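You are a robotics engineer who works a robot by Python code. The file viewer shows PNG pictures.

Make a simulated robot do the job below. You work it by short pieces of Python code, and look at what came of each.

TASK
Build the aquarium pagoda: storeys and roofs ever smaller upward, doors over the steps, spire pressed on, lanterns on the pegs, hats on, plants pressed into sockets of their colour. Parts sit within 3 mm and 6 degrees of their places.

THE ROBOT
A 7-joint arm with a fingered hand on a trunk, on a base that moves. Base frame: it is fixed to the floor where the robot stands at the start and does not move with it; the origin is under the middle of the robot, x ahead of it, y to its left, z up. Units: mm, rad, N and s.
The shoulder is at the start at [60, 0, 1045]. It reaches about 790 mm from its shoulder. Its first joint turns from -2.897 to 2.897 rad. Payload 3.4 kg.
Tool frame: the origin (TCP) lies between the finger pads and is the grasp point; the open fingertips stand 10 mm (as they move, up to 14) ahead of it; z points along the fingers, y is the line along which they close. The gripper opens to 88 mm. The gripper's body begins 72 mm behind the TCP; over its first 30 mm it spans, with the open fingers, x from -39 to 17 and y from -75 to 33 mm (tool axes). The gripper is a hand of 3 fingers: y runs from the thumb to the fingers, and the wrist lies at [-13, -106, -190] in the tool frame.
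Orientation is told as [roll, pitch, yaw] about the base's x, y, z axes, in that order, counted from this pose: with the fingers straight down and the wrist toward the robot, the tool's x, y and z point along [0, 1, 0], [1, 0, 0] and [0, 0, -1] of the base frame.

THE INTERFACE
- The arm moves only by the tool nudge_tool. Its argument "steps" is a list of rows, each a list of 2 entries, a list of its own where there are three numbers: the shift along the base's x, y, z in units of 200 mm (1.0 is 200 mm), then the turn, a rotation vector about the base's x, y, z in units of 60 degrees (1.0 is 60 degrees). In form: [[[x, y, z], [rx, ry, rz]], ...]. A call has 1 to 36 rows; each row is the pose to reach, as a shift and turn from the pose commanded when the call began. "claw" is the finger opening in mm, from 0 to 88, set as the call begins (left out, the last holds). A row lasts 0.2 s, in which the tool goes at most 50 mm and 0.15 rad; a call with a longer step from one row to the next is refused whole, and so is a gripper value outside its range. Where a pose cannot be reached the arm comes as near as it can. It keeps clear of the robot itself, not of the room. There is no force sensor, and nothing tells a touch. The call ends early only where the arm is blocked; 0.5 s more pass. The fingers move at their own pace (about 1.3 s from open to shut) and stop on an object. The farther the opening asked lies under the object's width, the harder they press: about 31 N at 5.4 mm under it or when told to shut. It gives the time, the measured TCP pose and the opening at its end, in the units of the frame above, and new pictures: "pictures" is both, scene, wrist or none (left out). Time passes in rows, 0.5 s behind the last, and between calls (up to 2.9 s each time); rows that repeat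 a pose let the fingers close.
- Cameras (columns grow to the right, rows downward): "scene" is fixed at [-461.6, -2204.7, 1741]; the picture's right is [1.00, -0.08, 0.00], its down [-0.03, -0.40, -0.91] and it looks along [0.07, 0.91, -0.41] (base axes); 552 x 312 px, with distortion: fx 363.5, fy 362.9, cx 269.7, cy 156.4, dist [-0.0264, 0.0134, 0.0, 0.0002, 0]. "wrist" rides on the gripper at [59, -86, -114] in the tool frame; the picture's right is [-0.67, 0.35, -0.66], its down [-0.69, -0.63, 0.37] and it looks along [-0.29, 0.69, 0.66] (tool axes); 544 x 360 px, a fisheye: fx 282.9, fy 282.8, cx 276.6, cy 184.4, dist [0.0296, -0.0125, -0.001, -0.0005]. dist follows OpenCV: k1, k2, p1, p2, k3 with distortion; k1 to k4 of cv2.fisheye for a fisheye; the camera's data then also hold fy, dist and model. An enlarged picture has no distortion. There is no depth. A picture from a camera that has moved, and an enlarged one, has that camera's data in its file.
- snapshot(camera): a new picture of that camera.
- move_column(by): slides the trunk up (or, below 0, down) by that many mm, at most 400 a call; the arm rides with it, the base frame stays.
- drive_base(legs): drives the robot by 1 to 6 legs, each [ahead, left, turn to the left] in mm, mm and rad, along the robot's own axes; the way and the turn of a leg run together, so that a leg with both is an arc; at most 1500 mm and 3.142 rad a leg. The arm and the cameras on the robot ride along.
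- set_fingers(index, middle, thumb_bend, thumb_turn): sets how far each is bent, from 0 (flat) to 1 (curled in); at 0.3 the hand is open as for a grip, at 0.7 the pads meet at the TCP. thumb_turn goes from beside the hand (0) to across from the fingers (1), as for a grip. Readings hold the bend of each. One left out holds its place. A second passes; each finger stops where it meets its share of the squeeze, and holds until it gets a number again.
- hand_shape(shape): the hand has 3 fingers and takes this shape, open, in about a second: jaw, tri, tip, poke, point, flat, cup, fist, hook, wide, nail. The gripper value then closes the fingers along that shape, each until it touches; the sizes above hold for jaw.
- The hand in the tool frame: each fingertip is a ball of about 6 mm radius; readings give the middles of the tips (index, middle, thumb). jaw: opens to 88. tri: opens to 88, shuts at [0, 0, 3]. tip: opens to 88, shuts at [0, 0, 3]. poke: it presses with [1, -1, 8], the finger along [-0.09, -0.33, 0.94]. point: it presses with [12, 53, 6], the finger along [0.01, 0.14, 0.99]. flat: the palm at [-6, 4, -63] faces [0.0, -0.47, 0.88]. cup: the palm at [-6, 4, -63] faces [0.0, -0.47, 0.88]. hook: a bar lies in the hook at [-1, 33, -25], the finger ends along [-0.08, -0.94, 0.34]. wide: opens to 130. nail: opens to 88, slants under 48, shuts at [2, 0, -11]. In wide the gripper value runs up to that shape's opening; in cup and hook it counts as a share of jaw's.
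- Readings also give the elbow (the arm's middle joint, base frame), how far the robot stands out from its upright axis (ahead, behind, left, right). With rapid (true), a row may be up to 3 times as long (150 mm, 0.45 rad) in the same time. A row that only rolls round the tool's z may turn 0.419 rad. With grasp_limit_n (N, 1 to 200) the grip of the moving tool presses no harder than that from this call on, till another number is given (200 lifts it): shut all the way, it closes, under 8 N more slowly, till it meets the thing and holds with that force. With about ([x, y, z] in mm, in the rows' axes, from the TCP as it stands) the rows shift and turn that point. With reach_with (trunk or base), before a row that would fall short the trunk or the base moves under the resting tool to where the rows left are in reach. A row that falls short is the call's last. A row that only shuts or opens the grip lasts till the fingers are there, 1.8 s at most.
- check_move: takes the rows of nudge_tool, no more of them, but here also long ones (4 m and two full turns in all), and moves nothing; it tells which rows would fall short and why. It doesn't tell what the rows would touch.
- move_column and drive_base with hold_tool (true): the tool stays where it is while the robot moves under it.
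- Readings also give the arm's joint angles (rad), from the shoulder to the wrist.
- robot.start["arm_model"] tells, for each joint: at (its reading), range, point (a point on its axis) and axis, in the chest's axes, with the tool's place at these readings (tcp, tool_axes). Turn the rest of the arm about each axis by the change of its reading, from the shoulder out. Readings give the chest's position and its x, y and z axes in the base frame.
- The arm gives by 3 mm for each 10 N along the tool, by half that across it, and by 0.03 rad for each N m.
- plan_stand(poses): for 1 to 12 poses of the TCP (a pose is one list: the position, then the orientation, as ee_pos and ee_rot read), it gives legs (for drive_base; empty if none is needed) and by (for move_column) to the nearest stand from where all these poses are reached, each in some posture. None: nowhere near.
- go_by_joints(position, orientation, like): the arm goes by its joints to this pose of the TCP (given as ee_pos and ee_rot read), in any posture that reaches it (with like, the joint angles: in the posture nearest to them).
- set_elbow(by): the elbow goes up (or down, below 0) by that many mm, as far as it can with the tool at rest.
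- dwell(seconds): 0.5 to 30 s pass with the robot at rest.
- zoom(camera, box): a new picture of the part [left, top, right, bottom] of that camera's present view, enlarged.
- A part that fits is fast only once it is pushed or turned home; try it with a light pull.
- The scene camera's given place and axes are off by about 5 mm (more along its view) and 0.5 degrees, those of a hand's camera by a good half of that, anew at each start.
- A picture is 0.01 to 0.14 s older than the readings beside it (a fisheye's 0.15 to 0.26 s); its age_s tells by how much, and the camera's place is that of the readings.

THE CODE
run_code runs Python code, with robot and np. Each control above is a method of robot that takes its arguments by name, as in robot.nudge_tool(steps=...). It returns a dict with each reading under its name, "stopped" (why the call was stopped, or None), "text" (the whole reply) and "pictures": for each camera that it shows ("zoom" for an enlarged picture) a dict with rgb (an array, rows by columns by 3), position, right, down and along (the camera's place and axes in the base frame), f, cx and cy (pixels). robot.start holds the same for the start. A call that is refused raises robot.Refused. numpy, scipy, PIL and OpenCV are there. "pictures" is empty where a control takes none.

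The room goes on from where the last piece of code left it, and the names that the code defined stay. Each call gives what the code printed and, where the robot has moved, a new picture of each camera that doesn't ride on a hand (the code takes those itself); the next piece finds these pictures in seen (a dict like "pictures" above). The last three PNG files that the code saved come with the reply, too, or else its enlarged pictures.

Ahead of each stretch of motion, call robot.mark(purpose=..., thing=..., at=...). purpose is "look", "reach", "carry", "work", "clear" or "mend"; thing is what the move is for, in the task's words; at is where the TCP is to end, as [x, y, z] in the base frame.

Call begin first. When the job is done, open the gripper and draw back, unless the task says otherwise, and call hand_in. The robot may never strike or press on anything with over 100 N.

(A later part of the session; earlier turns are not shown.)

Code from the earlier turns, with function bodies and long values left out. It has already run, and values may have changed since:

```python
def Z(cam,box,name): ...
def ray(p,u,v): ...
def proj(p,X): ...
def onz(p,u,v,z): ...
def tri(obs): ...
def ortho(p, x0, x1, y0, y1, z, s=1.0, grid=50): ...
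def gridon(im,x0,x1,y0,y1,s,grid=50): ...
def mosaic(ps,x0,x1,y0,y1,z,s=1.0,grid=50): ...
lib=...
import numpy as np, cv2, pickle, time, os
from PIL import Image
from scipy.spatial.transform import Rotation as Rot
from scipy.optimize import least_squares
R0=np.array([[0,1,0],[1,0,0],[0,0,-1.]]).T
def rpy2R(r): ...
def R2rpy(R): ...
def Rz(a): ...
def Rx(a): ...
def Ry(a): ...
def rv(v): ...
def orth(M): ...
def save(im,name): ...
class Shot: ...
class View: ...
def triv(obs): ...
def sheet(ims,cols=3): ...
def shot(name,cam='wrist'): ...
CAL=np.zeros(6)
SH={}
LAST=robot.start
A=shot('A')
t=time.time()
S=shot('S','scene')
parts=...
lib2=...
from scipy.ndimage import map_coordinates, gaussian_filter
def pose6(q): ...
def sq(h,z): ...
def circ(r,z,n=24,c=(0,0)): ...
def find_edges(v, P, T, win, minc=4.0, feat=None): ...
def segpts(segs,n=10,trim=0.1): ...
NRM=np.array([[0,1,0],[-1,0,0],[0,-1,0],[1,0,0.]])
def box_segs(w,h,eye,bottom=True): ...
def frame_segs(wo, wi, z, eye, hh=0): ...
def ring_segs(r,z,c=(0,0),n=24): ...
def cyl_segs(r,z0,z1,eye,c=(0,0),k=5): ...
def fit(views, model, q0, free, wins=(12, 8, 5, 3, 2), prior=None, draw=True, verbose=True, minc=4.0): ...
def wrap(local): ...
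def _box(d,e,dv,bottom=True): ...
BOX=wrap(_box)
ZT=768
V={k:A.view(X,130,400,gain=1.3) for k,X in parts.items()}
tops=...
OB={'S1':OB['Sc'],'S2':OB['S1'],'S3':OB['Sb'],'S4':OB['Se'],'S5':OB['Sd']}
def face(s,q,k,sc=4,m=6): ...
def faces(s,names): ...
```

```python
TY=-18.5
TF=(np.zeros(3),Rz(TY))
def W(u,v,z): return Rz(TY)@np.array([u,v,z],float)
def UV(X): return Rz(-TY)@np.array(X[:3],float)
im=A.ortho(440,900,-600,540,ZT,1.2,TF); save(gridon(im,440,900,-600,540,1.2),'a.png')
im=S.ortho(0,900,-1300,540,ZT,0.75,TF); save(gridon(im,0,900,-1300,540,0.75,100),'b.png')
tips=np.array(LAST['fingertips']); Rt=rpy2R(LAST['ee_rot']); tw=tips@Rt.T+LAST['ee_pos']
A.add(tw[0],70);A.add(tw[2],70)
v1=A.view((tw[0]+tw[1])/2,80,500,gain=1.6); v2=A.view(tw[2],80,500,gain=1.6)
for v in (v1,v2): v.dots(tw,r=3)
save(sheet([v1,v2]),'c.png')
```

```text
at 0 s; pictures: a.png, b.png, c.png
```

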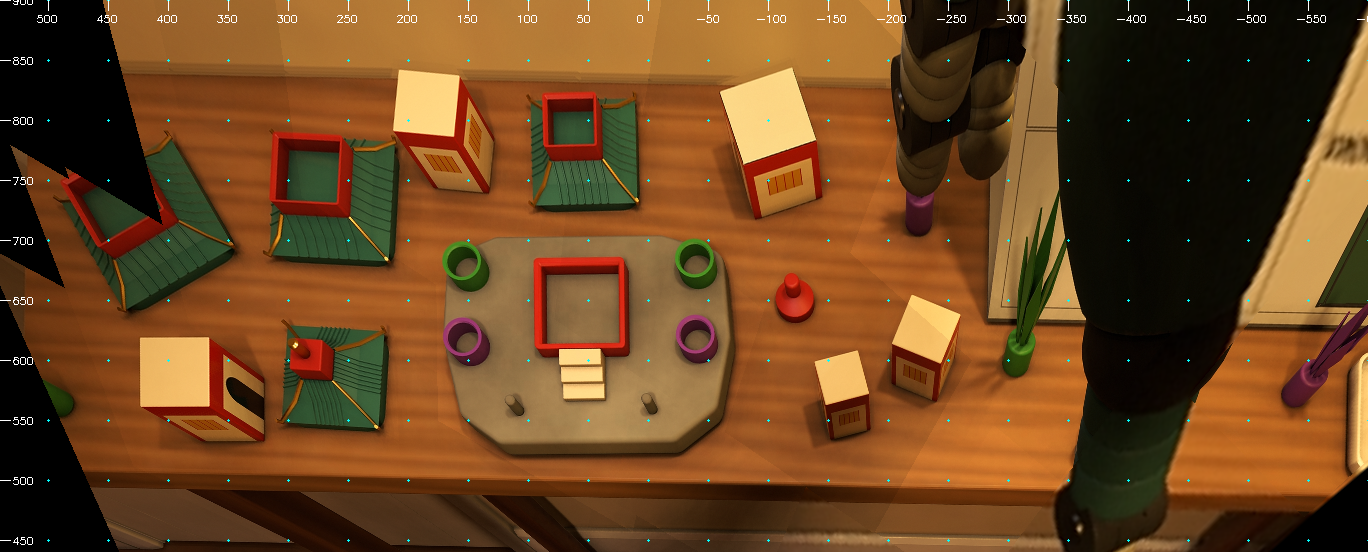

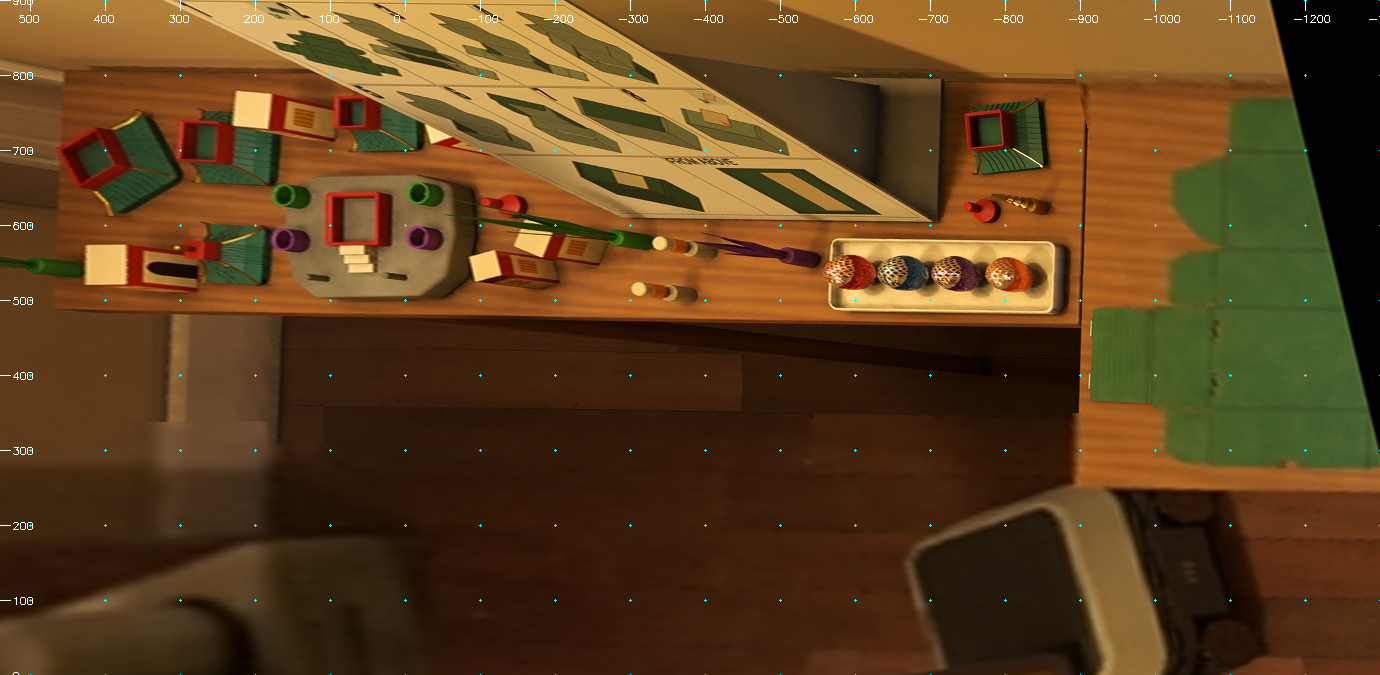

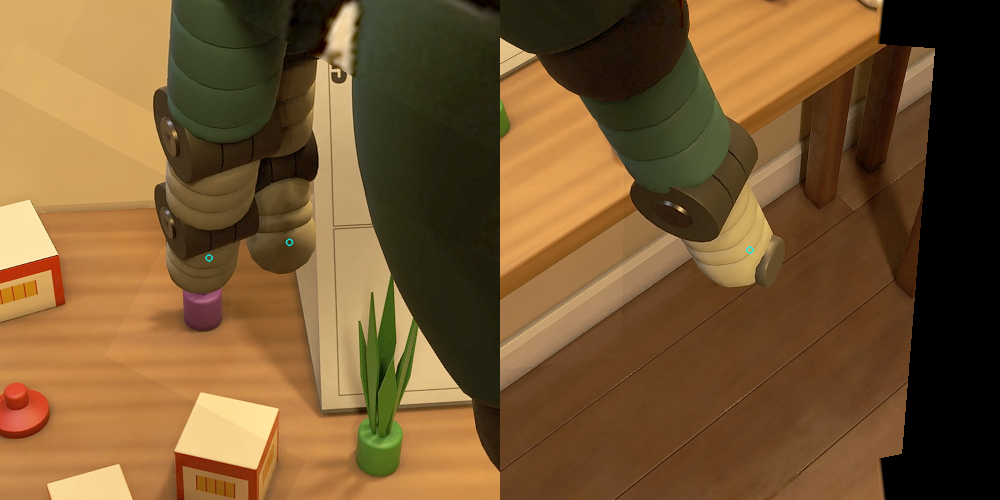

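```python
lib3=r'''
AM=robot.start['arm_model']
Q0=np.array(AM['at']); JP=np.array(AM['point']); JA=np.array(AM['axis']); JA=JA/np.linalg.norm(JA,axis=1)[:,None]; JR=np.array(AM['range'])
T0=np.array(AM['tcp']); TR0=orth(np.array(AM['tool_axes']).T)
def rod(a,t):
    K=np.array([[0,-a[2],a[1]],[a[2],0,-a[0]],[-a[1],a[0],0]]); return np.eye(3)+np.sin(t)*K+(1-np.cos(t))*K@K
def fk(q):
    R=np.eye(3); t=np.zeros(3); P=[];Ax=[]
    for i in range(7):
        P.append(R@JP[i]+t); Ax.append(R@JA[i])
        Ri=rod(JA[i],q[i]-Q0[i]); t=t+R@(JP[i]-Ri@JP[i]); R=R@Ri
    return R@T0+t,R@TR0,np.array(P),np.array(Ax)
def ik(p,R,q,n=60,ns=0.1):
    q=np.array(q,float); mid=JR.mean(1); hr=(JR[:,1]-JR[:,0])/2
    for it in range(n):
        pp,RR,P,Ax=fk(q); e=np.r_[(p-pp)/300,Rot.from_matrix(R@RR.T).as_rotvec()]
        J=np.r_[np.cross(Ax,pp-P).T/300,Ax.T]
        Ji=J.T@np.linalg.inv(J@J.T+1e-3*np.eye(6))
        g=-((q-mid)/hr)**5/hr
        dq=Ji@e+(ns if it<n-8 else 0)*(np.eye(7)-Ji@J)@g*3
        dq*=min(1,0.3/(abs(dq).max()+1e-9)); q=np.clip(q+dq,JR[:,0],JR[:,1])
    pp,RR,P,Ax=fk(q)
    return q,np.linalg.norm(p-pp)+200*np.linalg.norm(Rot.from_matrix(R@RR.T).as_rotvec()),P
def TR(yaw,pitch=0,roll=0):
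    # tool orientation; yaw about z (deg, base frame); pitch>0 swings the finger direction away from the wrist side
    return Rz(yaw)@Ry(-pitch)@Rx(roll)@R0
'''
open('lib3.py','w').write(lib3); exec(lib3)
TY=-19.5; TF=(np.zeros(3),Rz(TY))
for k in OB: print(k,UV(OB[k]),OB[k][3]-TY)
def scan(stand,pt,yaws,pitch=0,hz=1045,q0=Q0,hd=0):
    Rs=Rz(hd); p=Rs.T@(np.array(pt,float)-[stand[0],stand[1],hz]); out={}
    for ys in (sorted([y for y in yaws if y>=0]),sorted([y for y in yaws if y<0],reverse=True)):
        q,e,P=ik(p,Rs.T@TR(0,pitch),q0)
        for y in ys:
            q,e,P=ik(p,Rs.T@TR(y,pitch),q,40); m=np.minimum(q-JR[:,0],JR[:,1]-q)
            out[y]=(round(e,1),round(m.min(),2),int(m.argmin()+1),(Rs@P[3]+[stand[0],stand[1],hz]).round().astype(int).tolist())
    return out
for st in ((170,60),(220,60)):
  for nm,pt in (('tower',(625,65,810)),('S1',(757,-95,795)),('S2',(553,357,795)),('S3',(762,168,795)),('RA',(700,420,795))):
    o=scan(st,pt,range(-150,151,30)); print(st,nm,' | '.join('%d:%s'%(y,('X%d'%o[y][0]) if o[y][0]>1 else '%.2f j%d'%o[y][1:3]) for y in sorted(o)))
```

```text
S1 [756.71 -94.49 768.  ] 19.497310545821243
S2 [553.15 356.82 768.  ] 1.1478075459428076
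S3 [762.39 167.59 768.  ] -4.288634525944911
S4 [ 596.15 -218.49  768.  ] -21.091429044127565
S5 [ 557.68 -154.37  768.  ] 15.417817166981173
(170, 60) tower -150:0.20 j1 | -120:0.21 j1 | -90:0.29 j1 | -60:0.45 j1 | -30:0.28 j4 | 0:0.23 j4 | 30:0.28 j3 | 60:0.35 j3 | 90:0.35 j2 | 120:0.26 j2 | 150:0.20 j2
(170, 60) S1 -150:X114 | -120:X52 | -90:0.16 j2 | -60:0.26 j2 | -30:0.31 j2 | 0:0.29 j2 | 30:0.17 j2 | 60:0.04 j2 | 90:X134 | 120:X131 | 150:X136
(170, 60) S2 -150:X2 | -120:0.10 j2 | -90:0.17 j2 | -60:0.26 j2 | -30:0.32 j2 | 0:0.42 j3 | 30:0.07 j3 | 60:0.45 j3 | 90:0.42 j2 | 120:0.34 j2 | 150:0.25 j2
(170, 60) S3 -150:X70 | -120:X39 | -90:0.56 j6 | -60:0.64 j2 | -30:0.79 j2 | 0:0.92 j4 | 30:0.98 j4 | 60:1.07 j2 | 90:0.83 j2 | 120:X25 | 150:X63
(170, 60) RA -150:X168 | -120:X145 | -90:X130 | -60:X129 | -30:0.04 j2 | 0:0.19 j2 | 30:0.26 j2 | 60:0.20 j2 | 90:0.07 j2 | 120:X88 | 150:X140
(220, 60) tower -150:0.54 j6 | -120:0.72 j4 | -90:0.49 j4 | -60:0.26 j4 | -30:0.08 j4 | 0:0.04 j4 | 30:0.14 j4 | 60:0.35 j4 | 90:0.59 j4 | 120:0.59 j6 | 150:0.44 j6
(220, 60) S1 -150:X39 | -120:0.15 j2 | -90:0.26 j2 | -60:0.33 j2 | -30:0.39 j3 | 0:X19 | 30:0.26 j2 | 60:0.17 j2 | 90:0.01 j2 | 120:X117 | 150:X118
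(220, 60) S2 -150:0.04 j7 | -120:0.19 j2 | -90:0.23 j2 | -60:0.30 j2 | -30:0.35 j2 | 0:0.42 j4 | 30:0.13 j3 | 60:0.31 j4 | 90:0.46 j3 | 120:0.40 j3 | 150:0.34 j2
(220, 60) S3 -150:X23 | -120:0.30 j6 | -90:0.69 j2 | -60:0.74 j2 | -30:0.79 j4 | 0:0.67 j4 | 30:0.73 j4 | 60:0.91 j2 | 90:0.72 j2 | 120:0.60 j6 | 150:X11
(220, 60) RA -150:X141 | -120:X112 | -90:X93 | -60:X46 | -30:0.15 j2 | 0:0.27 j2 | 30:0.30 j3 | 60:0.29 j2 | 90:0.21 j2 | 120:0.03 j2 | 150:X128
at 0 s; pictures: none, as the robot has not moved
```

```python
S.add([150,-300,1200],330); S.add([60,-100,1150],600);S.add([0,0,200],800)
v=S.view([160,-300,1200],330,700,gain=1.8)
v.dots(tw); v.dots([A.p0],(255,0,0)); v.dots([np.array(LAST['ee_pos'])+Rt@[-13,-106,-190]],(255,255,0))
v2=S.view([60,-100,1150],700,700,gain=1.8)
save(sheet([v,v2]),'a.png')
S.add([500,-650,900],500)
v=S.view([550,-650,920],600,700,gain=1.2); save(v.out,'b.png'); VB=v
```

```text
at 0 s; pictures: a.png, b.png
```

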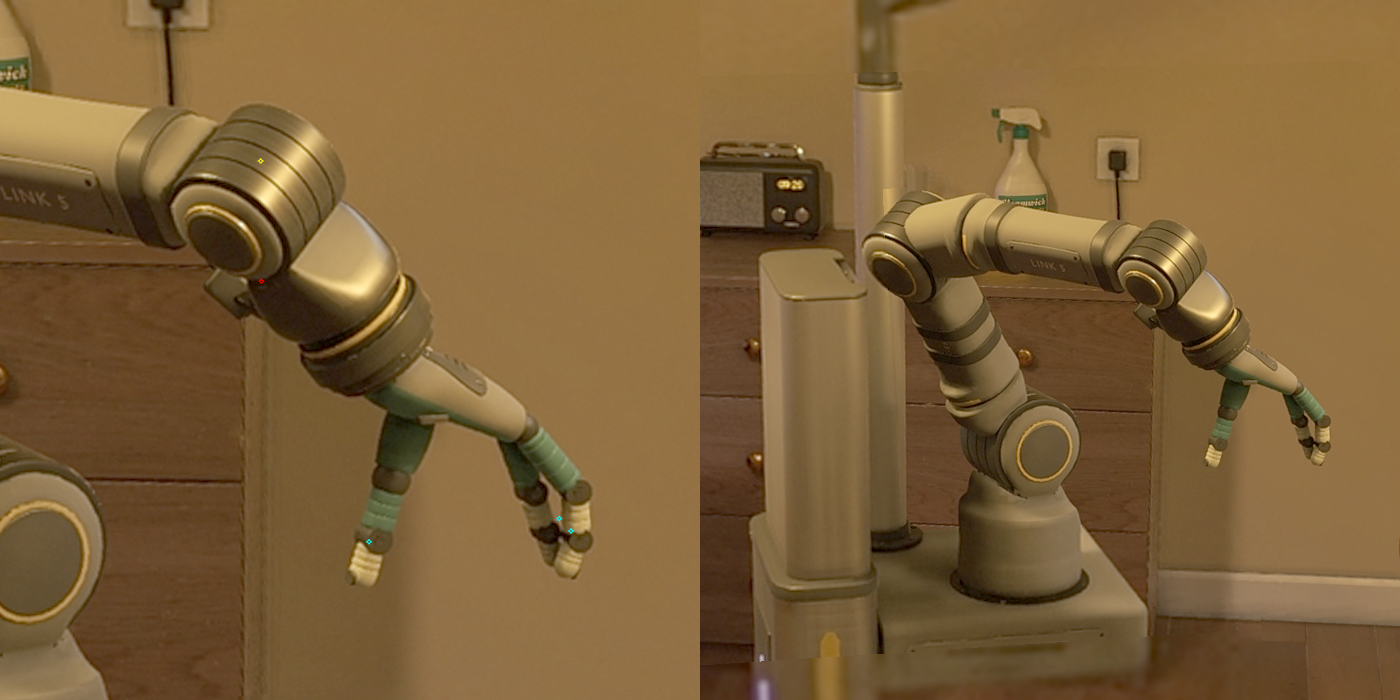

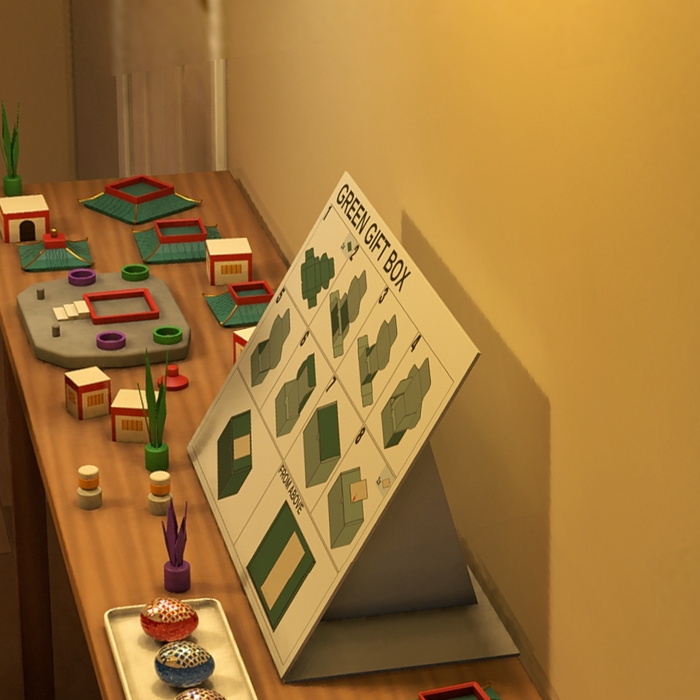

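```python
lib4=r'''
LOG=[]
def upd(r,show=True):
    global LAST
    LAST=r; LOG.append({k:v for k,v in r.items() if k!='pictures'})
    if show:
        R=rpy2R(r['ee_rot']); 
        print('t',r['time_s'],'stop',r['stopped'],'uvz',UV(r['ee_pos']).round(1),'rpy(T)',np.degrees(R2rpy(Rz(-TY)@R)).round(1),'gap',r['finger_gap'],'q',np.round(r['joint angles'],2),'elb',UV(r['elbow']).round(),'chestz',r['chest position'][2])
    return r
def ee(): return np.array(LAST['ee_pos'],float),rpy2R(LAST['ee_rot'])
def leg_to(u,v,hd):
    x,y,h=LAST['robot x, y, heading']; d=Rz(-np.degrees(h))@(W(u,v,0)-[x,y,0]); th=np.radians(hd+TY)-h
    if abs(th)<1e-4: return [float(d[0]),float(d[1]),0.]
    Vm=np.array([[np.sin(th)/th,-(1-np.cos(th))/th],[(1-np.cos(th))/th,np.sin(th)/th]]); a=np.linalg.solve(Vm,d[:2])
    return [float(a[0]),float(a[1]),float(th)]
def drive(legs,**k):
    global CMD
    r=upd(robot.drive_base(legs=legs,**k)); CMD=ee(); x,y,h=r['robot x, y, heading']; print('stand',UV([x,y,0])[:2],np.degrees(h)-TY); return r
def HT(yaw,pitch=0,roll=0): return TR(yaw+TY,pitch,roll)
def path(wps,vmax=42,wmax=0.125,blend=25,acc=14,vend=None,start=None):
    # wps: list of (p,R). smooth polyline, speed-limited rows
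    P=[start or CMD]+list(wps); pts=[];Rs=[]
    for (p0,Ra),(p1,Rb) in zip(P[:-1],P[1:]):
        w=Rot.from_matrix(Rb@Ra.T).as_rotvec(); L=max(np.linalg.norm(p1-p0),np.linalg.norm(w)*vmax/wmax); n=max(1,int(np.ceil(L/0.5)))
        for t in np.arange(n)/n: pts.append(p0+(p1-p0)*t); Rs.append(Rot.from_rotvec(w*t).as_matrix()@Ra)
    pts.append(P[-1][0]); Rs.append(P[-1][1]); pts=np.array(pts); Rs=np.array(Rs); N=len(pts)
    if len(wps)>1 and blend>0:
        k=int(blend*2); sp=pts.copy(); sR=Rs.copy(); cp=np.concatenate([np.zeros((1,3)),pts.cumsum(0)]); cR=np.concatenate([np.zeros((1,3,3)),Rs.cumsum(0)])
        for i in range(N):
            h=min(k,i,N-1-i); sp[i]=(cp[i+h+1]-cp[i-h])/(2*h+1); sR[i]=(cR[i+h+1]-cR[i-h])/(2*h+1)
        pts=sp; Rs=np.array([orth(M) for M in sR])
    dr=np.linalg.norm(Rot.from_matrix(Rs[1:]@Rs[:-1].transpose(0,2,1)).as_rotvec(),axis=1)
    s=np.r_[0,np.maximum(np.linalg.norm(np.diff(pts,axis=0),axis=1),dr*vmax/wmax).cumsum()]; L=s[-1]
    if L<1e-6: return [P[-1]]
    for n in range(1,200):
        i=np.arange(n); vv=np.minimum(np.minimum(acc*(i+1),(vend or acc*0.6)+acc*0.8*(n-1-i)),vmax)
        if vv.sum()>=L: break
    ss=vv.cumsum()*L/vv.sum(); out=[]
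    for x in ss:
        f=np.interp(x,s,np.arange(N)); i=min(int(f),N-2); t=f-i
        out.append((pts[i]*(1-t)+pts[i+1]*t,orth(Rs[i]*(1-t)+Rs[i+1]*t)))
    out[-1]=P[-1]
    return out
def rows(poses):
    p0,Ra=CMD
    return [[[float(x) for x in (p-p0)/200],[float(x) for x in Rot.from_matrix(R@Ra.T).as_rotvec()/np.radians(60)]] for p,R in poses]
def chk(wps,**k):
    ps=path(wps,**k)
    if len(ps)>36: ps=[ps[int(round(i))] for i in np.linspace(0,len(ps)-1,36)]
    r=robot.check_move(steps=rows(ps)); print(len(ps),'rows:',r['text']); return r
def run(ps,**k):
    global CMD
    for i in range(0,len(ps),36):
        ch=ps[i:i+36]; r=upd(robot.nudge_tool(steps=rows(ch),**k)); CMD=ch[-1]
        p,R=ee(); err=p-CMD[0]; print('   n',len(ch),'err(uvz)',UV(err).round(1),'rot',np.degrees(Rz(-TY)@Rot.from_matrix(R@CMD[1].T).as_rotvec()).round(2))
        if r['stopped'] or np.linalg.norm(err)>12:
            print(r['text']); raise RuntimeError('stopped')
        k.pop('claw',None)
    return r
def go(wps,claw=None,limit=None,hold=0,reach_with=None,**k):
    kw={}
    if claw is not None: kw['claw']=float(claw)
    if limit is not None: kw['grasp_limit_n']=float(limit)
    if reach_with: kw['reach_with']=reach_with
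    ps=path(wps,**k); return run(ps+[ps[-1]]*hold,**kw)
def grip(claw,limit=None,n=1):
    kw={'claw':float(claw)}
    if limit is not None: kw['grasp_limit_n']=float(limit)
    r=run([CMD]*n,**kw); print('   tips',r['fingertips'],'bend',r['bend']); return r
def mark(purpose,thing,at): robot.mark(purpose=purpose,thing=thing,at=[float(x) for x in at[:3]])
'''
open('lib4.py','w').write(lib4); exec(lib4)
CMD=ee()
leg=leg_to(170,130,0); print(leg)
mark('reach','largest storey',OB['S1'][:3]+[0,0,24])
r=drive([leg]); print(r['text'])
B=shot('B'); save(B.full,'a.png')
```

```text
[191.3472212048824, 97.21198246644019, -0.33533920413889423]
t 2.5 stop None uvz [ 387.4 -180.9 1108.9] rpy(T) [-0.  -0.1  0.5] gap 87.7 q [-0.23 -0.54 -1.25  1.78  0.04  1.2  -1.06] elb [ 116.   68. 1275.] chestz 1043.7
stand [168.42 127.75] 0.47780120165666773
time_s: 2.5
ee_pos: [304.8, -299.8, 1108.9]
ee_rot: [0.0, -0.002, -0.331]
finger_gap: 87.7
shape: jaw
bend: [0.3, 0.3, 0.3, 0.97]
fingertips: [[4.6, 48.5, 1.5], [-9.8, 49.1, 3.5], [-0.5, -49.9, 1.8]]
joint angles: [-0.234, -0.543, -1.246, 1.775, 0.044, 1.204, -1.065]
elbow: [131.7, 25.4, 1275.3]
trunk travel left (down, up): [-518.0, 72.0]
robot x, y, heading: [201.4, 64.2, -0.332]
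stands out: [280.0, 270.0, 279.0, 372.0]
chest position: [199.9, 65.3, 1043.7]
chest axes: [[0.9456, -0.3255, 0.0009], [0.3255, 0.9456, -0.0001], [-0.0008, 0.0004, 1.0]]
at 3 s; pictures: scene, a.png
```

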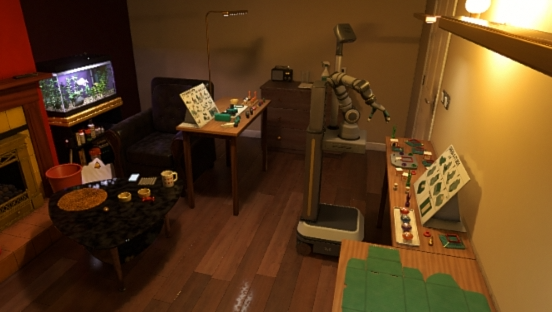

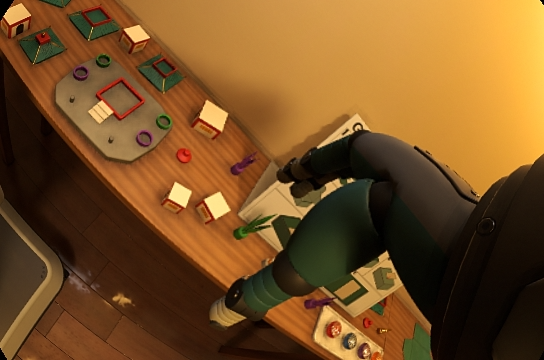

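```python
B.cover([0,0,280,250],70); B.box([295,285,400,360])
for k in OB:
    vs=[s.view(OB[k][:3]+[0,0,18],120,400,gain=1.3) for s in (A,B)]
    print(k); qb=fit([vs[1]],BOX,OB[k],[0,1,3],wins=(25,15,8,5),verbose=False,draw=False); qb=fit([vs[1]],BOX,qb,[0,1,3,6,7]); 
    q=fit(vs,BOX,(OB[k]+qb)/2,[0,1,2,3,6,7],wins=(12,12,8,5,3),draw=False)
save(sheet(faces(B,OB),5),'a.png')
im=B.ortho(440,900,-600,540,ZT,1.2,TF); save(gridon(im,440,900,-600,540,1.2),'b.png')
```

```text
S1
[ 677.19 -340.42  768.      0.36    0.      0.     58.29   37.27] n 62 med 0.24 out 2
[ 660.2  -338.21  785.83    0.06    0.      0.     56.14   35.84] n 92 med 0.26 out 7
S2
[635.43 149.88 768.   -18.17   0.     0.    52.66  36.48] n 60 med 0.25 out 0
[617.75 133.49 788.38 -18.32   0.     0.    50.35  34.98] n 125 med 0.37 out 0
S3
[768.72 -96.74 768.   -23.94   0.     0.    46.6   36.45] n 59 med 0.2 out 0
[ 737.83 -103.73  794.54  -23.93    0.      0.     43.79   34.49] n 95 med 0.27 out 11
S4
[ 485.81 -403.96  768.    -40.54    0.      0.     40.46   36.77] n 57 med 0.16 out 0
[ 482.76 -401.6   773.87  -40.51    0.      0.     39.99   36.16] n 98 med 0.21 out 10
S5
[ 471.06 -331.11  768.     -3.89    0.      0.     34.28   36.76] n 61 med 0.15 out 0
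[ 464.57 -329.49  780.71   -3.97    0.      0.     33.49   35.78] n 88 med 0.18 out 8
at 3 s; pictures: a.png, b.png
```

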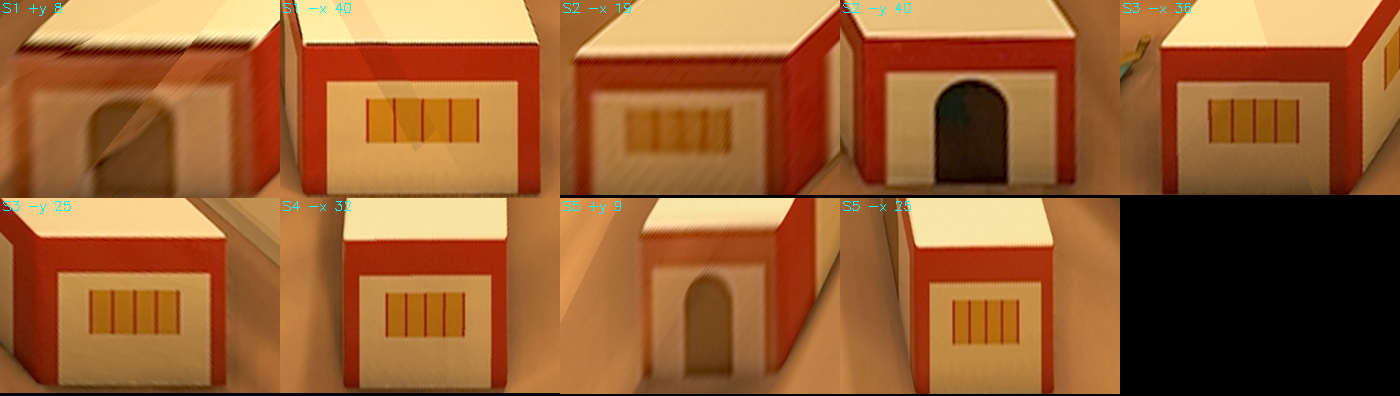

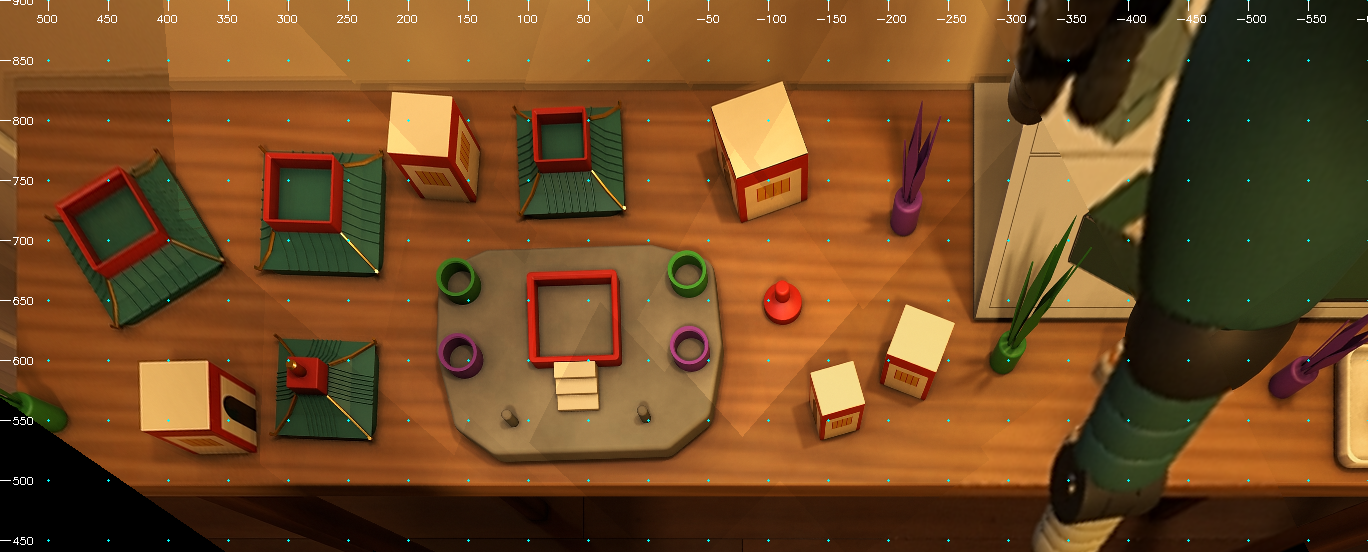

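```python
wp1=(W(620,-70,970),HT(-40))
chk([wp1,(W(750,-92,880),HT(-70.5)),(W(750,-92,795),HT(-70.5))])
go([wp1],claw=78)
C=shot('C'); save(C.full,'a.png')
```

```text
16 rows: every row is in reach
fingertips at the last pose, as now bent (base frame): [[682.0, -386.0, 794.0], [668.0, -387.0, 793.0], [677.0, -287.0, 795.0]]
t 5.1 stop None uvz [619.2 -69.3 970.6] rpy(T) [ -0.1   0.4 -40.1] gap 78.7 q [-0.06  0.1  -0.52  2.06 -0.29  0.39  0.5 ] elb [ 282.  118. 1300.] chestz 1043.7
   n 10 err(uvz) [-0.8  0.7  0.6] rot [ 0.21  0.34 -0.09]
at 5 s; pictures: scene, a.png
```

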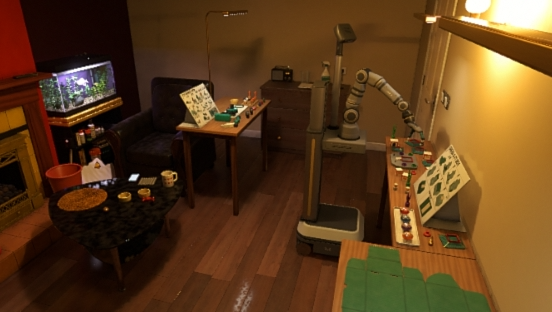

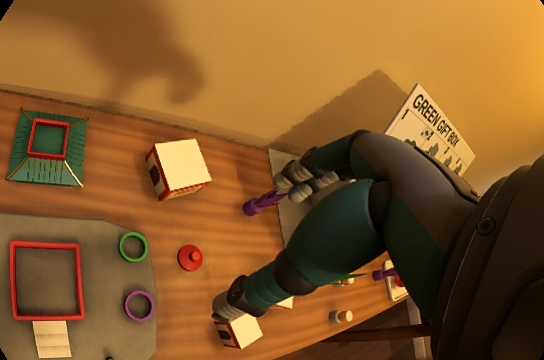

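```python
C.cover([0,100,290,360],75); C.box([320,255,420,335])
ZT=775
pts={'frame':W(625,62,ZT+22),'RC':W(752,65,ZT+15),'S1':W(748,-92,ZT+18),'hat':W(640,-112,ZT+8),'plant':W(712,-215,ZT+40),'ring':W(625,-30,ZT+22)}
save(sheet([C.view(X,130,500,gain=1.2,up=W(1,0,0.5)) for X in pts.values()]),'a.png')
save(sheet(faces(C,['S1','S4','S5']),5),'b.png')
```

```text
at 5 s; pictures: a.png, b.png
```

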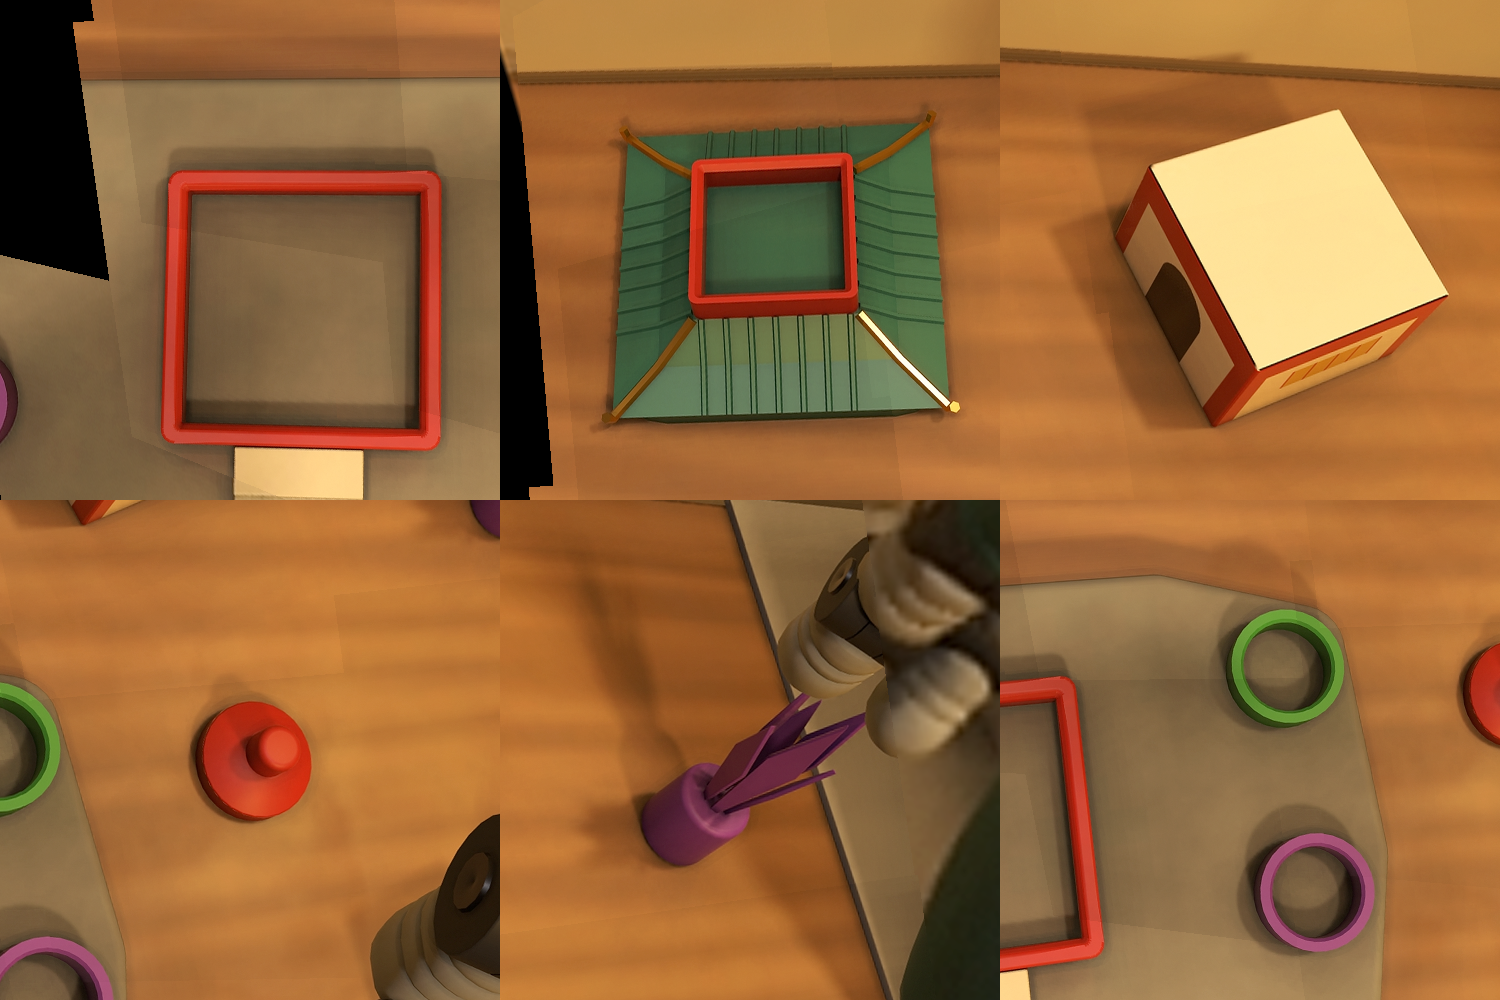

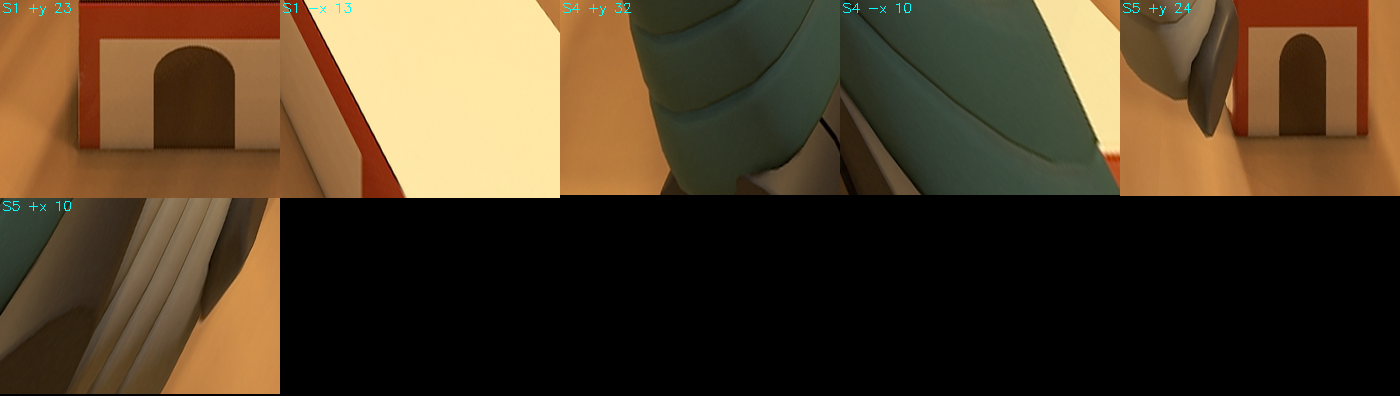

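```python
lib5=r'''
EZ=np.array([0,0,1.])
def sil(n,off,z,eye,b,half,k=10):
    # top edge of a wall with outward normal n at distance off, rounded by b, seen as silhouette
    c=n*(off-b)+EZ*(z-b); e=eye-c; a=np.array([e@n,e[2]]); a/=np.linalg.norm(a); m=np.array([a[1],-a[0]])
    if m.sum()<0: m=-m
    p=c+b*(m[0]*n+m[1]*EZ); t=np.cross(EZ,n); return (p-t*half,p+t*half,k)
def edge(n,off,z,half,k=10):
    t=np.cross(EZ,n); p=n*off+EZ*z; return (p-t*half,p+t*half,k)
def m_frame(d,e,dv,b=1.0,skip=()):
    wo,wi,hh=d[:3]; S=[]
    for k,n in enumerate(NRM):
        if k not in skip:
            if e@n>dv[0]/2: S.append(edge(n,wo/2,-hh,wo/2-3))
            else: S.append(sil(n,wo/2,0,e,b,wo/2-3))
        if e@n<dv[1]/2:
            t=np.cross(EZ,n); s=edge(n,wi/2,-hh,wi/2-2); sh=np.clip((e@t)/max(e[2],20)*dv[2],-wi*0.6,wi*0.6)
            S.append((s[0]-t*min(0,sh),s[1]-t*max(0,sh),10))
        else: S.append(sil(-n,-wi/2,0,e,b,wi/2-2))
    return S
def m_rock(d,e,dv): return m_frame(d,e,dv,1.2,skip=(1,))
def m_roof(d,e,dv):
    S=m_frame(d,e,dv,0.8); we,ze=d[3],d[4]
    for n in NRM:
        if e@n>-0.9*(e[2]+dv[4]): 
            # far eave visible only if not hidden by the frame
            p=n*dv[3]/2-EZ*dv[4]; x=p+(e-p)*(0-p[2])/(e[2]-p[2])
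            if e@n>0 or x@n>dv[0]/2+1.5: S.append(edge(n,we/2,-ze,we*0.33))
    return S
def m_ring(d,e,dv): return ring_segs(d[0],0)+ring_segs(d[1],0)
def m_box(d,e,dv): return _box(d,e,dv)
def m_boxt(d,e,dv): return _box(d,e,dv,False)
class Obs:
    def __init__(o,v,q,model,win,minc=4.,feat=None):
        p,R=pose6(q); o.v=v; o.s=v.s; e=(v.s.pose()[0]-p)@R; d=np.array(q[6:],float); o.d0=d
        o.segs=model(d,e,d); P,T=segpts(o.segs); dP=[]
        for i in range(len(d)):
            dd=d.copy(); dd[i]+=0.01; dP.append((segpts(model(dd,e,d))[0]-P)/0.01)
        m,n,ok=find_edges(v,P@R.T+p,T@R.T,win,minc,feat)
        o.P=P[ok]; o.dP=np.array(dP).reshape(len(d),len(P),3)[:,ok]; o.m=m[ok]; o.n=n[ok]; o.f=v.f; o.Rv=v.Rv; o.c=v.c
        o.mm=np.linalg.norm(e)/v.f
    def res(o,q,pose=None):
        p,R=pose6(q); cp,cR=pose or o.s.pose()
        X=(o.P+np.tensordot(q[6:]-o.d0,o.dP,1))@R.T+p; c=(X-cp)@cR@o.Rv
        return ((o.c+o.f*c[:,:2]/c[:,2:]-o.m)*o.n).sum(1)
def draw(v,q,model,col=(0,255,255)):
    p,R=pose6(q); e=(v.s.pose()[0]-p)@R
    for sg in model(q[6:],e,q[6:]): v.line(np.array(sg[:2],float)@R.T+p,col)
def coarse(v,q,model,rng,keepz=True,yaws=(0,)):
    if not hasattr(v,'sm'): v.sm=gaussian_filter(v.im.astype(float),(0.8,0.8,0))
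    g=gaussian_filter(v.im.astype(float),(2,2,0)); gy,gx=np.gradient(g,axis=(0,1)); best=None
    for dy in yaws:
        qq=np.array(q,float); qq[3]+=dy
        p,R=pose6(qq); e=(v.s.pose()[0]-p)@R; P,T=segpts(model(qq[6:],e,qq[6:])); P=P@R.T+p; T=T@R.T
        a=v.proj(P); t=v.proj(P+0.1*T)-a; t/=np.linalg.norm(t,axis=1)[:,None]; n=np.stack([-t[:,1],t[:,0]],1)
        r=int(rng*v.f/np.linalg.norm(e)); D=np.arange(-r,r+1,2); DX,DY=np.meshgrid(D,D); H,Wd=gx.shape[:2]
        U=(a[:,0,None]+DX.ravel()).round().astype(int).clip(0,Wd-1); Vv=(a[:,1,None]+DY.ravel()).round().astype(int).clip(0,H-1)
        sc=np.sqrt(np.minimum(np.linalg.norm(gx[Vv,U]*n[:,0,None,None]+gy[Vv,U]*n[:,1,None,None],axis=-1),15)).mean(0); k=sc.argmax()
        if best is None or sc[k]>best[0]: best=(sc[k],qq,v.proj(p)[0]+[DX.ravel()[k],DY.ravel()[k]])
    _,qq,c=best; o,d=v.ray(*c)
    qq[:3]=v.onz(*c,qq[2]) if keepz else o+d*np.linalg.norm(qq[:3]-o)
    return qq
def fit(views,model,q0,free,wins=(10,6,4,2.5),prior=None,show=True,name='',minc=4.,feat=None):
    q=np.array(q0,float); free=list(free)
    for win in wins:
        O=[Obs(v,q,model,win,minc,feat) for v in views]
        def res(x):
            qq=q.copy(); qq[free]=x; r=[o.res(qq) for o in O]
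            if prior is not None: r.append(prior(qq))
            return np.concatenate(r)
        q[free]=least_squares(res,q[free],loss='cauchy',f_scale=max(0.7,win/4)).x
    r=res(q[free])
    if show:
        for v in views: draw(v,q,model)
        print(name,'uvz',UV(q).round(2),'yawT %.2f'%(q[3]-TY),q[4:].round(2),'n',len(r),'med %.2f'%np.median(abs(r)),'out',int((abs(r)>1.5).sum()))
    return q,O
MODEL={}; OBS={}; FREE={}
def center(k):
    q=OB[k]; return q[:3]+([0,0,q[7]/2] if k[0]=='S' else [0,0,-5])
def vsize(k):
    q=OB[k]; return {'S':lambda:q[6]*1.5+45,'R':lambda:q[9]*1.4+25,'F':lambda:130}.get(k[0],lambda:70)()
def meas(s,k,rng=10,dims=False,N=500,free=None,add=False,**kw):
    if add: s.add(center(k),vsize(k))
    v=s.view(center(k),vsize(k),N,gain=1.2,up=W(1,0,1.5) if (s.pose()[0]-center(k))@W(1,0,0)<60 else (0,0,1))
    q=coarse(v,OB[k],MODEL[k],rng) if rng else OB[k].copy()
    fr=free or [i for i in FREE[k] if (i!=2 if dims else i<6)]
    q,O=fit([v],MODEL[k],q,fr,name=s.name+':'+k,**kw); OBS[(s.name,k)]=O[0]; return v,q
STAND={}
def BA(keys=None,sp=0.7,sr=0.2,sb=2.5,sbr=0.25,cal=True,extra=None,verbose=True):
    global CAL
    keys=keys or list(OBS); sn=sorted({a for a,b in keys}); on=sorted({b for a,b in keys}); st=sorted({STAND[a] for a in sn})
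    x0=[CAL.copy()*[1,1,1,57.3,57.3,57.3]]; idx={}; n=6
    for a in sn: idx['s',a]=slice(n,n+6); x0.append(np.zeros(6)); n+=6
    for a in st: idx['b',a]=slice(n,n+3); x0.append(np.zeros(3)); n+=3
    for b in on: f=FREE[b]; idx['o',b]=slice(n,n+len(f)); x0.append(OB[b][f]); n+=len(f)
    x0=np.concatenate(x0)
    def unpack(x):
        poses={}; Q={}
        for a in sn:
            s=SH[a]; d=x[idx['s',a]]; b=x[idx['b',STAND[a]]]; tp=np.array(s.rd['ee_pos'],float); bp=np.r_[s.rd['robot x, y, heading'][:2],0]
            p=s.p0+s.R0@x[:3]; R=s.R0@rv(x[3:6]/57.3); dR=rv(d[3:]/57.3); p=tp+dR@(p-tp)+d[:3]; R=dR@R
            Rb=Rz(b[2]); poses[a]=(bp+Rb@(p-bp)+[b[0],b[1],0],Rb@R)
        for b in on: q=OB[b].copy(); q[FREE[b]]=x[idx['o',b]]; Q[b]=q
        return poses,Q
    def res(x):
        poses,Q=unpack(x); r=[]
        for a,b in keys:
            e=OBS[a,b].res(Q[b],poses[a])/1.5; r.append(np.sign(e)*np.sqrt(np.log1p(e*e*2)/2))
        r.append(x[:6]/[3,3,3,.3,.3,.3] if cal else (x[:6]-x0[:6])*100)
        for a in sn: r.append(x[idx['s',a]]/[sp,sp,sp,sr,sr,sr])
        for a in st: r.append(x[idx['b',a]]/([sb,sb,sbr] if a!=REF else [.01,.01,.001]))
        if extra: r.append(extra(Q))
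        return np.concatenate(r)
    o=least_squares(res,x0,max_nfev=40); poses,Q=unpack(o.x); CAL=o.x[:6]/[1,1,1,57.3,57.3,57.3]
    sd=np.sqrt(np.diag(np.linalg.pinv(o.jac.T@o.jac)))
    for a in sn: SH[a].fix=poses[a]; SH[a].d=o.x[idx['s',a]]
    OB.update(Q)
    if verbose:
        print('CAL',o.x[:6].round(2),'sd',sd[:6].round(2))
        for a in sn: print(a,o.x[idx['s',a]].round(2),'med',np.median(abs(np.concatenate([OBS[k].res(OB[k[1]]) for k in keys if k[0]==a]))).round(2))
        for a in st: print('stand',a,o.x[idx['b',a]].round(2))
        for b in on: print(b,UV(OB[b]).round(2),'yawT %.2f'%(OB[b][3]-TY),OB[b][6:].round(2),'sd',sd[idx['o',b]][:3].round(2))
'''
open('lib5.py','w').write(lib5); exec(lib5)
REF=1; STAND.update(A=0,B=1,C=1)
for k in list(OB): MODEL[k]=m_box; FREE[k]=[0,1,2,3,6,7]
def newob(k,u,v,z,yaw,dims,model,free): OB[k]=np.r_[W(u,v,z),yaw+TY,0,0,dims]; MODEL[k]=model; FREE[k]=free
newob('F',618,61,793,1,[73,62,8],m_rock,[0,1,2,3,6,7,8])
for k,(u,v) in {'gR':(656,-34),'pR':(595,-35),'gL':(652,151),'pL':(590,149)}.items(): newob(k,u,v,793,0,[15.5,12.5],m_ring,[0,1,2,6,7])
newob('RC',758,65,795,1,[44,37,8,88,20],m_roof,[0,1,2,3,6,7,8,9,10])
vs=[]
for k in ['F','RC','S1','gR','pR']:
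    v,q=meas(C,k,rng=20,dims=True,wins=(14,10,6,4,2.5)); vs.append(v); OB[k]=q
save(sheet(vs),'a.png')
```

```text
C:F uvz [611.09  48.33 793.  ] yawT 1.62 [ 0.    0.   72.39 61.75  1.62] n 70 med 0.07 out 0
C:RC uvz [756.58  59.06 795.  ] yawT 2.51 [ 0.    0.   42.8  42.84  7.18 86.82 21.17] n 105 med 0.11 out 6
C:S1 uvz [ 746.55 -101.22  768.  ] yawT 19.49 [ 0.    0.   59.11 38.4 ] n 63 med 0.22 out 2
C:gR uvz [647.28 -43.54 793.  ] yawT 0.00 [ 0.    0.   15.45 12.93] n 48 med 0.17 out 0
C:pR uvz [586.69 -45.29 793.  ] yawT 0.00 [ 0.    0.   15.42 12.9 ] n 48 med 0.14 out 0
at 5 s; pictures: a.png
```

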